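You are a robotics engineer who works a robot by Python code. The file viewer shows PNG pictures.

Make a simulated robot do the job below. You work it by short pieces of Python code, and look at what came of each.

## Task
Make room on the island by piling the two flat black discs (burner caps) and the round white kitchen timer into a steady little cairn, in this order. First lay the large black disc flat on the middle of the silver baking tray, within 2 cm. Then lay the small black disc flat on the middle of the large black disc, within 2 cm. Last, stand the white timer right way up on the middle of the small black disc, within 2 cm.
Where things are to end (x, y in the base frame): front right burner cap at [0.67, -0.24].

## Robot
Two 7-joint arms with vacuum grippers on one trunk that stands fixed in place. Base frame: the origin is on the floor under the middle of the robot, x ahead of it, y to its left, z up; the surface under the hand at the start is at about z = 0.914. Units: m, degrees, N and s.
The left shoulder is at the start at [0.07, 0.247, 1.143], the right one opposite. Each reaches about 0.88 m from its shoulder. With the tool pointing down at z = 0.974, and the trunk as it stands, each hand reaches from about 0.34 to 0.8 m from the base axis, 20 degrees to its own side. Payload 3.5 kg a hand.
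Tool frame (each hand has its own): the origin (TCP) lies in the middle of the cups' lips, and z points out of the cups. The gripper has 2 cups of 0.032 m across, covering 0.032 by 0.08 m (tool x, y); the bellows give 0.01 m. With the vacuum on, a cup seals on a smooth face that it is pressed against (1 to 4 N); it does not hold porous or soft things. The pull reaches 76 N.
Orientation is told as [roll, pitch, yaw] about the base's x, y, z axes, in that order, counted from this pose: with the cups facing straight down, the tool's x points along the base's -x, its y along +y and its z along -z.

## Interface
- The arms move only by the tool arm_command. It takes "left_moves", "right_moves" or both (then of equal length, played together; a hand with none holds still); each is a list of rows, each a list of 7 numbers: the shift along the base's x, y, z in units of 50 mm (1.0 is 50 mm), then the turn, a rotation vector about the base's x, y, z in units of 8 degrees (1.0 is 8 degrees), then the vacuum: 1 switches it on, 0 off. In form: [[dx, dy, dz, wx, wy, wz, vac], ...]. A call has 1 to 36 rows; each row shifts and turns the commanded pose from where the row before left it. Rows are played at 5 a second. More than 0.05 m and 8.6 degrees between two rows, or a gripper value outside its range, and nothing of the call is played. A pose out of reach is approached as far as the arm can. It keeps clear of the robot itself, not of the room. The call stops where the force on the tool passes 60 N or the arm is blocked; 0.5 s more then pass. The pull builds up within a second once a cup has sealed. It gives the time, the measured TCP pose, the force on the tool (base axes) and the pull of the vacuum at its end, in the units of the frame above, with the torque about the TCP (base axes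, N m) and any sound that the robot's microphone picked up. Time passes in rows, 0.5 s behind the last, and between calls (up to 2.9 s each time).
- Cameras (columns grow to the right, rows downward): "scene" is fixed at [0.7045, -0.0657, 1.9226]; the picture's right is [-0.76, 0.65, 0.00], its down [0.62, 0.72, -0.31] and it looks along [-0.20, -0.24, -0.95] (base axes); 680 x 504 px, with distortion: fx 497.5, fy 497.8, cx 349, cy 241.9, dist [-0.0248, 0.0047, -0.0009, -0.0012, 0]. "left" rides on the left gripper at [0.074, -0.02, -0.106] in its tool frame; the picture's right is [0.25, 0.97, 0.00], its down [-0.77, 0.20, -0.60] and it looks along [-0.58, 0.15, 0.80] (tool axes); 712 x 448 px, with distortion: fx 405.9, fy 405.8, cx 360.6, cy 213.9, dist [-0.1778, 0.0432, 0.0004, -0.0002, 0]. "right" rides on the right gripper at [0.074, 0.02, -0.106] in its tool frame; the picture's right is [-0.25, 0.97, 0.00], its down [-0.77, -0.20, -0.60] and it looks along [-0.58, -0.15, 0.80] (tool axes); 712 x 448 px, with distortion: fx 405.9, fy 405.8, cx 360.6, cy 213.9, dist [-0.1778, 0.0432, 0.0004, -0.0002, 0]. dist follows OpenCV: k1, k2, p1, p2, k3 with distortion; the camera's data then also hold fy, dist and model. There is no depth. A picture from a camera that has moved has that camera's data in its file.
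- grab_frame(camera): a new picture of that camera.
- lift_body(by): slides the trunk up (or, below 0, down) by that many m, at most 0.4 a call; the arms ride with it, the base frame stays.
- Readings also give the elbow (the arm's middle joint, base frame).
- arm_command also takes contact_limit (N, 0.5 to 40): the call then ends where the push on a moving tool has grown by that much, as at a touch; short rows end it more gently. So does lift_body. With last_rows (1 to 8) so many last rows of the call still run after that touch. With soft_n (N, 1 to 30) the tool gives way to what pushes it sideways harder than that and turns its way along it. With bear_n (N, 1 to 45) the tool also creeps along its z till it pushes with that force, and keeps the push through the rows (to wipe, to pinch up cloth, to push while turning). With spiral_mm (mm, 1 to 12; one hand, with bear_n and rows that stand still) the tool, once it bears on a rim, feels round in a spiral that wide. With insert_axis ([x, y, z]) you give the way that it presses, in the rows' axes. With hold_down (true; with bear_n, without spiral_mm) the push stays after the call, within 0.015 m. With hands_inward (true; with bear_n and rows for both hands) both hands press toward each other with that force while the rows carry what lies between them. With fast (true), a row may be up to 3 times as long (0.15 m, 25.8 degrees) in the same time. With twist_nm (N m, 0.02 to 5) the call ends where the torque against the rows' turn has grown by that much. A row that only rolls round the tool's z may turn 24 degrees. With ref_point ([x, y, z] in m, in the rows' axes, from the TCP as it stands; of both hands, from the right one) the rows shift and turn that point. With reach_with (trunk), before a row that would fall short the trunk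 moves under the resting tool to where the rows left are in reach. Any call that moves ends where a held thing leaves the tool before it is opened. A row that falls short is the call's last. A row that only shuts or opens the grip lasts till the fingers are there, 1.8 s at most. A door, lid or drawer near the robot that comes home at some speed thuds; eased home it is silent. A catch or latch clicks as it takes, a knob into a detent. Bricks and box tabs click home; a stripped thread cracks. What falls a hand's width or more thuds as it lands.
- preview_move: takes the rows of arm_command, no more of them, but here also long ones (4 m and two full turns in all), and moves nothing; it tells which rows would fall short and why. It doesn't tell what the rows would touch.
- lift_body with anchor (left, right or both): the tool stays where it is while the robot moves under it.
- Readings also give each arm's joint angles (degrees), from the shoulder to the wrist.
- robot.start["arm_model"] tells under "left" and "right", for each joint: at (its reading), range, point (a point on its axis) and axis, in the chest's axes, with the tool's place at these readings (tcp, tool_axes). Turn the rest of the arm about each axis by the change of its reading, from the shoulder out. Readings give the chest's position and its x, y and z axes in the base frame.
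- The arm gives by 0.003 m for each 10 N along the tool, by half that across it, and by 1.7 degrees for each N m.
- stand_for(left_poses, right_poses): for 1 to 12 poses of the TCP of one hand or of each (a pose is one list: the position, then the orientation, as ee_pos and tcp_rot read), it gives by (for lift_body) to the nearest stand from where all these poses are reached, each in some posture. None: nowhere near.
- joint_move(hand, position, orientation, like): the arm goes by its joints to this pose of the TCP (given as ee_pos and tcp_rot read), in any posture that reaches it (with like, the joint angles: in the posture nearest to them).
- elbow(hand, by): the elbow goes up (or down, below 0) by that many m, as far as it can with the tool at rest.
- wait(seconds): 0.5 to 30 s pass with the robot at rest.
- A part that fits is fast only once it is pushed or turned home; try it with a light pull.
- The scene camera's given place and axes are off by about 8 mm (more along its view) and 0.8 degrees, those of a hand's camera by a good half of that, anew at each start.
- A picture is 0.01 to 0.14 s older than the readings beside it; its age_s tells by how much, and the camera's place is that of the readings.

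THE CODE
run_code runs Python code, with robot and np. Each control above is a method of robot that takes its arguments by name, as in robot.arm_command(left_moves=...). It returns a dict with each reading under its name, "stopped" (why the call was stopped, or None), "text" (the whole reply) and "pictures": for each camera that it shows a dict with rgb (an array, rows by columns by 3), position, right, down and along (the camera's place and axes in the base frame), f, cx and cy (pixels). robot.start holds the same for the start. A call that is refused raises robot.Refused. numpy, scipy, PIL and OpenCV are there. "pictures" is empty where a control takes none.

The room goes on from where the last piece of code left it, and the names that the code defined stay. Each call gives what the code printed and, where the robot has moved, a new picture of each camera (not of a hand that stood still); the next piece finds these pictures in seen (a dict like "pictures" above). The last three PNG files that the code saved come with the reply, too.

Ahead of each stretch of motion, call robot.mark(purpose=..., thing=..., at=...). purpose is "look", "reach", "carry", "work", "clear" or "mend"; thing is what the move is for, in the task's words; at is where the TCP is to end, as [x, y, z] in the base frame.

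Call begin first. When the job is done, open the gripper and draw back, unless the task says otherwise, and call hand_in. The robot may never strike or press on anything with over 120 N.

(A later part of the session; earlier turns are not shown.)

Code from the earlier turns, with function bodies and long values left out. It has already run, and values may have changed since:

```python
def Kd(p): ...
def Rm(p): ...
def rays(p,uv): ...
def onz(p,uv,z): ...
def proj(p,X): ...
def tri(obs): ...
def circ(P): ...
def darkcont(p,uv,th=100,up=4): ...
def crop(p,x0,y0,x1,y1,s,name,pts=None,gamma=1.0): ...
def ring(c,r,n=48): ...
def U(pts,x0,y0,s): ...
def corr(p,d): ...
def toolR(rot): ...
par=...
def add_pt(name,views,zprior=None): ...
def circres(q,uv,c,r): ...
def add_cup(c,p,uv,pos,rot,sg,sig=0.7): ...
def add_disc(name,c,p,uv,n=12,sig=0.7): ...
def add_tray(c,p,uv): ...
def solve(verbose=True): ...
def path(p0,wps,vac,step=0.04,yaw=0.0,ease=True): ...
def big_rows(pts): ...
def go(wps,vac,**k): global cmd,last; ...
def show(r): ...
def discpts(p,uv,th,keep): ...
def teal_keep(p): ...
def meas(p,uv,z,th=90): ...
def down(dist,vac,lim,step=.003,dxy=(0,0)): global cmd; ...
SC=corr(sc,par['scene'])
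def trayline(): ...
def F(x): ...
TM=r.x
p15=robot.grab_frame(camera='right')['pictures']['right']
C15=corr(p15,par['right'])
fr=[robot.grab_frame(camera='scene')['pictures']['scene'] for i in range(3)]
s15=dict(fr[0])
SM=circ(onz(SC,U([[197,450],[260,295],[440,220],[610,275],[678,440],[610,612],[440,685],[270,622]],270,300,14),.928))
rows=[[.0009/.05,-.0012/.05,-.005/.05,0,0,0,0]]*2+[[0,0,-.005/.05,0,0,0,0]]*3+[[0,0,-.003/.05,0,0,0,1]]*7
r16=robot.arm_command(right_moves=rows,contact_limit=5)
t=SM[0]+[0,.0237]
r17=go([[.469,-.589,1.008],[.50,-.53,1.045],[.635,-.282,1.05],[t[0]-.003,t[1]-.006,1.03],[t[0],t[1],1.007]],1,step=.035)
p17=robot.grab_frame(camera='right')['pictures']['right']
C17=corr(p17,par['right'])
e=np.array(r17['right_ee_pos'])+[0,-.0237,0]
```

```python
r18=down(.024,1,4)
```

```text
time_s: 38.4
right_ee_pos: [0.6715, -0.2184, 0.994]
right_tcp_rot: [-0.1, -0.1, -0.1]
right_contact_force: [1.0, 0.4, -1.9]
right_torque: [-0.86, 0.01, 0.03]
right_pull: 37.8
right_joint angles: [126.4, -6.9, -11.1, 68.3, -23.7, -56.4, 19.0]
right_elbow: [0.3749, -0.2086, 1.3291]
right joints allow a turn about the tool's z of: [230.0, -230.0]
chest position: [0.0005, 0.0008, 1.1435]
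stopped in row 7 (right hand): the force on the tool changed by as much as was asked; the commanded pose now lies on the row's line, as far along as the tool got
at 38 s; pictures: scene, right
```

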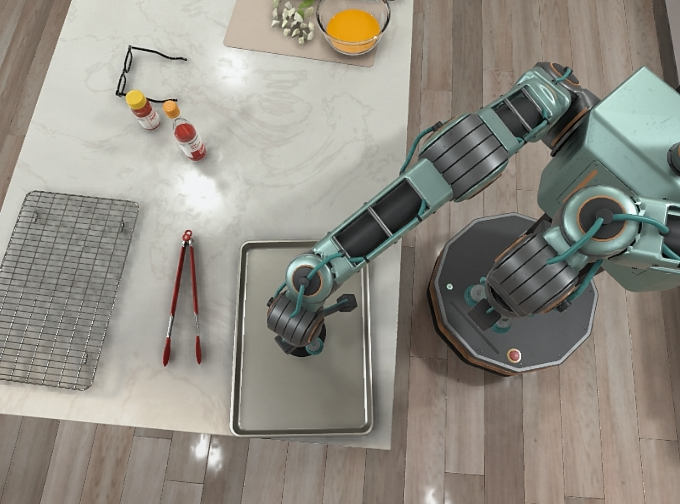

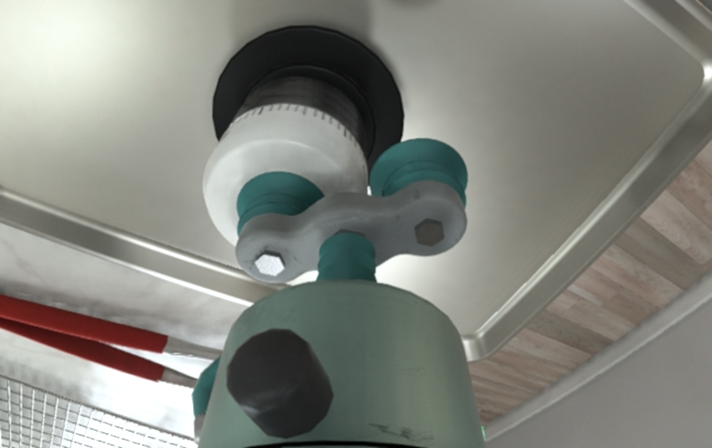

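```python
r19=robot.arm_command(right_moves=[[0,0,-.0012/.05,0,0,0,1]]);show(r19)
robot.mark(purpose='clear',thing='white kitchen timer',at=[0.59,-0.32,1.10])
r20=robot.arm_command(right_moves=[[0,0,0,0,0,0,0]]);show(r20)
assert r20['right_pull']<2
cmd=np.array(r20['right_ee_pos'],float)
r21=go([[cmd[0],cmd[1],1.025],[.655,-.238,1.07],[.59,-.32,1.10]],0,step=.03)
fr=[robot.grab_frame(camera='scene')['pictures']['scene'] for i in range(3)]
sF=dict(fr[0]);sF['rgb']=np.mean([f['rgb'] for f in fr],0).astype(np.uint8)
crop(sF,270,300,335,365,14,'a.png',proj(SC,np.r_[ring([.6702,-.2406,.993],.0183),ring([.6693,-.24,.918],.0477)]),gamma=.8)
lF=robot.grab_frame(camera='left')['pictures']['left']
crop(lF,60,60,260,260,5,'b.png',gamma=.7)
rF=robot.grab_frame(camera='right')['pictures']['right']
crop(rF,420,100,680,360,4,'c.png',gamma=.7)
```

```text
time_s: 38.8
right_ee_pos: [0.6715, -0.2183, 0.9937]
right_tcp_rot: [-0.2, -0.1, -0.1]
right_contact_force: [-0.1, 0.4, 1.2]
right_torque: [-0.97, 0.01, -0.02]
right_pull: 38.2
right_joint angles: [126.3, -6.9, -11.1, 68.2, -23.7, -56.4, 19.0]
right_elbow: [0.3746, -0.2098, 1.33]
right joints allow a turn about the tool's z of: [230.0, -230.0]
chest position: [0.0004, 0.001, 1.1436]
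time_s: 39.6
right_ee_pos: [0.6717, -0.2189, 0.9925]
right_tcp_rot: [-0.1, 0.2, 0.0]
right_contact_force: [0.8, 0.4, 0.3]
right_mean force: [0.02, 0.23, 0.82]
right_torque: [-0.01, 0.01, 0.02]
right_pull: 0.1
right_joint angles: [126.1, -6.8, -11.0, 68.0, -23.7, -56.7, 19.0]
right_elbow: [0.3746, -0.2097, 1.3286]
right joints allow a turn about the tool's z of: [230.0, -230.0]
chest position: [0.0004, 0.0005, 1.1436]
9 rows
time_s: 41.8
right_ee_pos: [0.5883, -0.3195, 1.0997]
right_tcp_rot: [0.0, 0.1, 0.1]
right_contact_force: [0.6, 0.2, 0.6]
right_torque: [0.0, -0.02, 0.02]
right_pull: 0.1
right_joint angles: [145.1, -2.8, -21.2, 85.5, -28.6, -59.0, 8.7]
right_elbow: [0.2973, -0.2404, 1.4208]
right joints allow a turn about the tool's z of: [220.0, -210.0]
chest position: [0.0003, 0.0008, 1.1436]
at 42 s; pictures: scene, right, a.png, b.png, c.png
```

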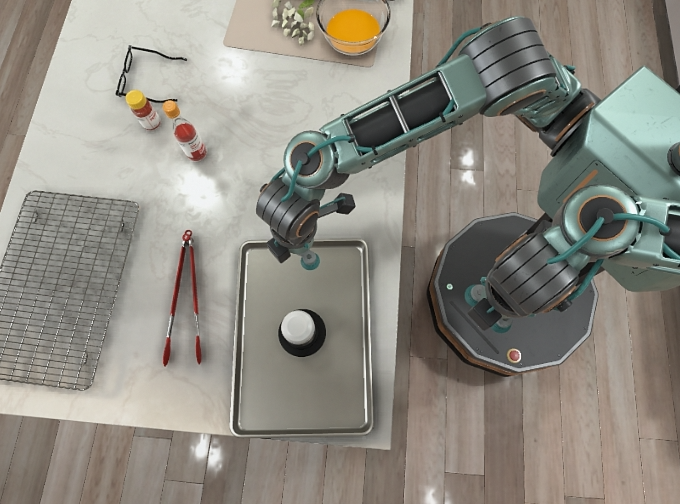

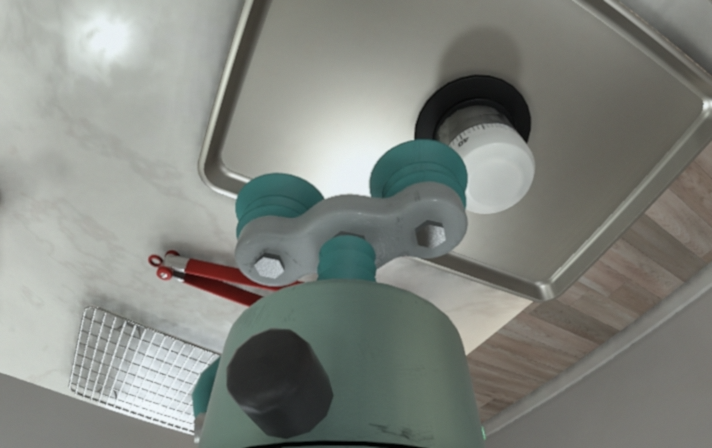

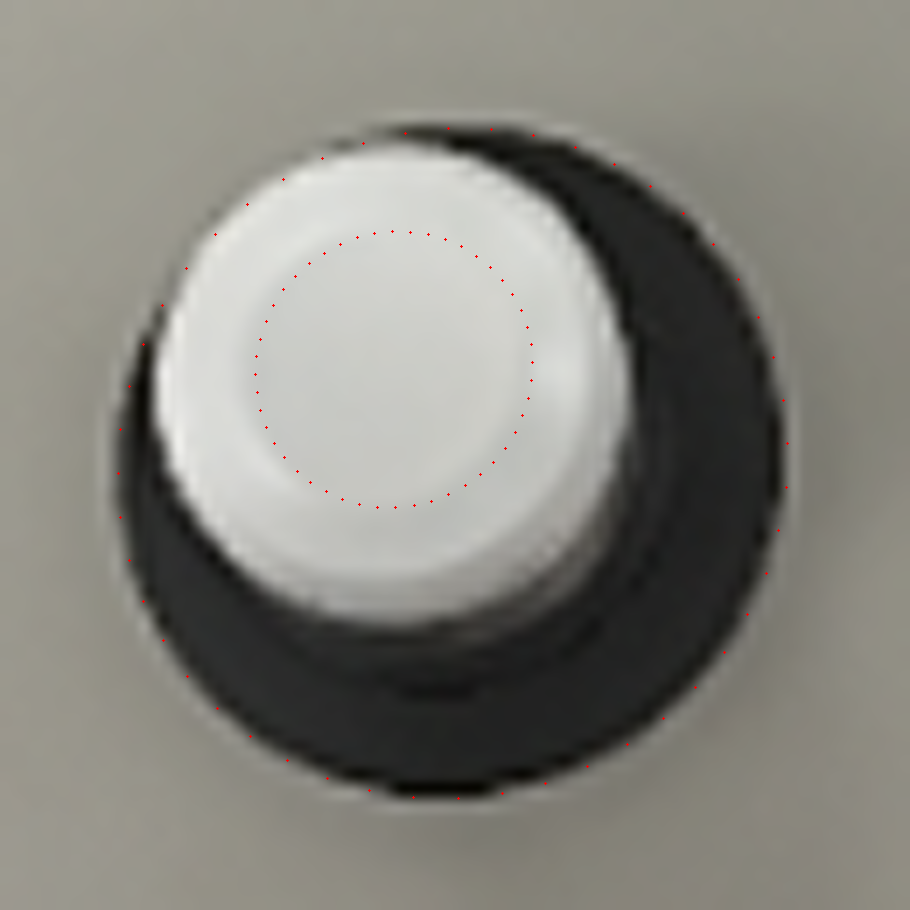

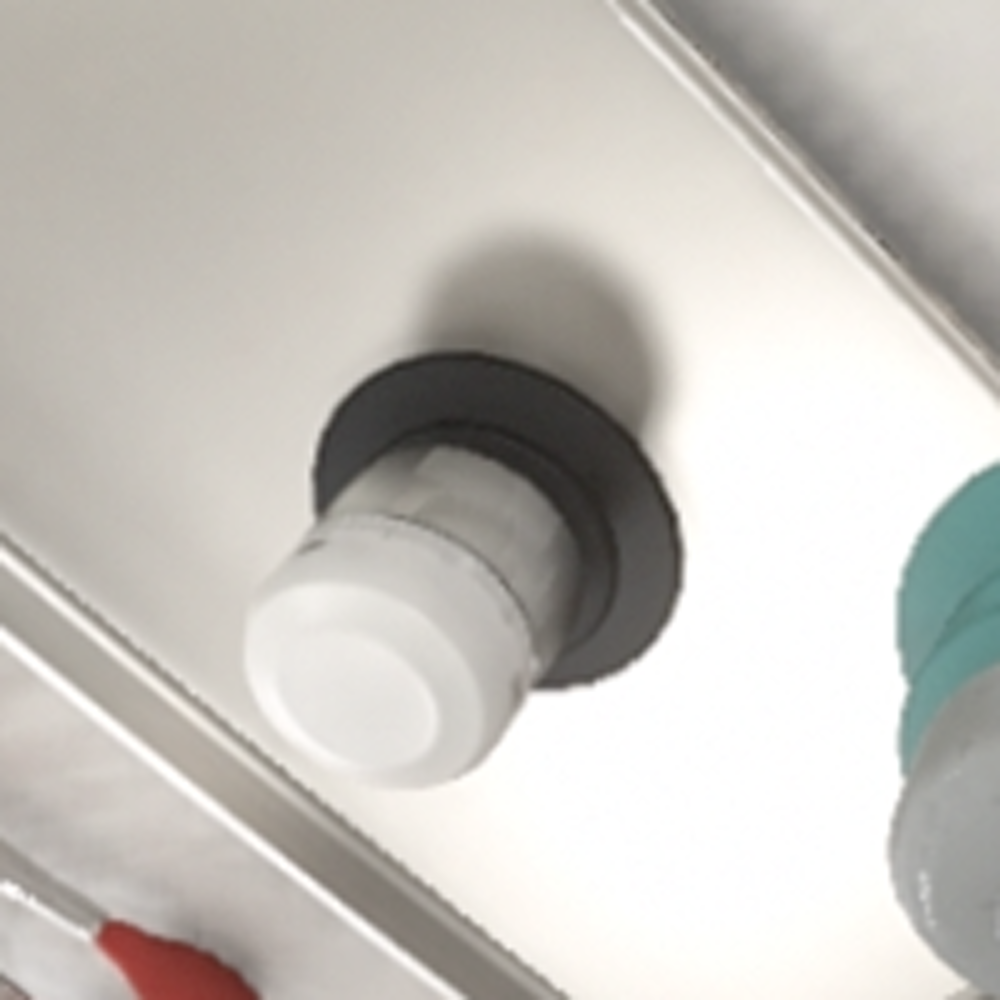

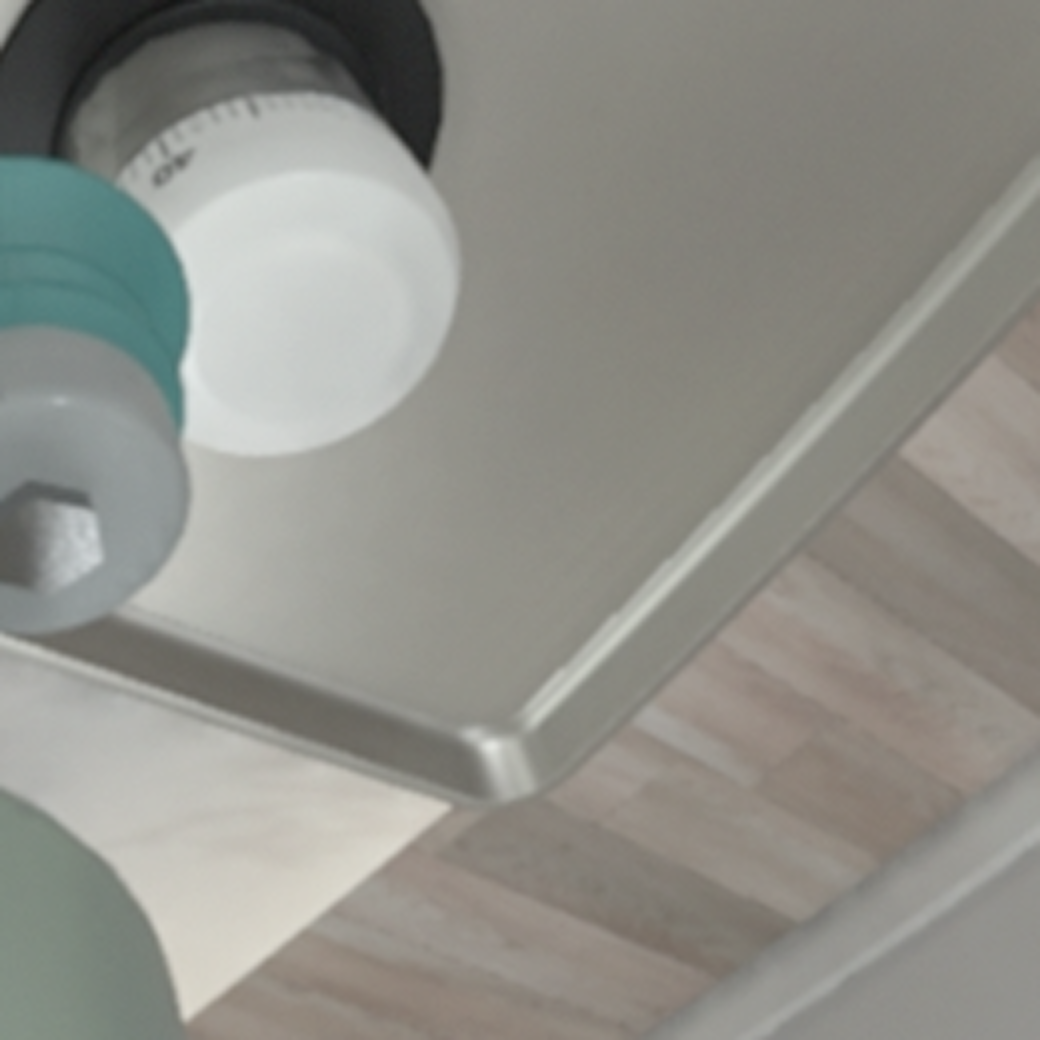

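Request:
hand_in()

```text
Handed in.
```

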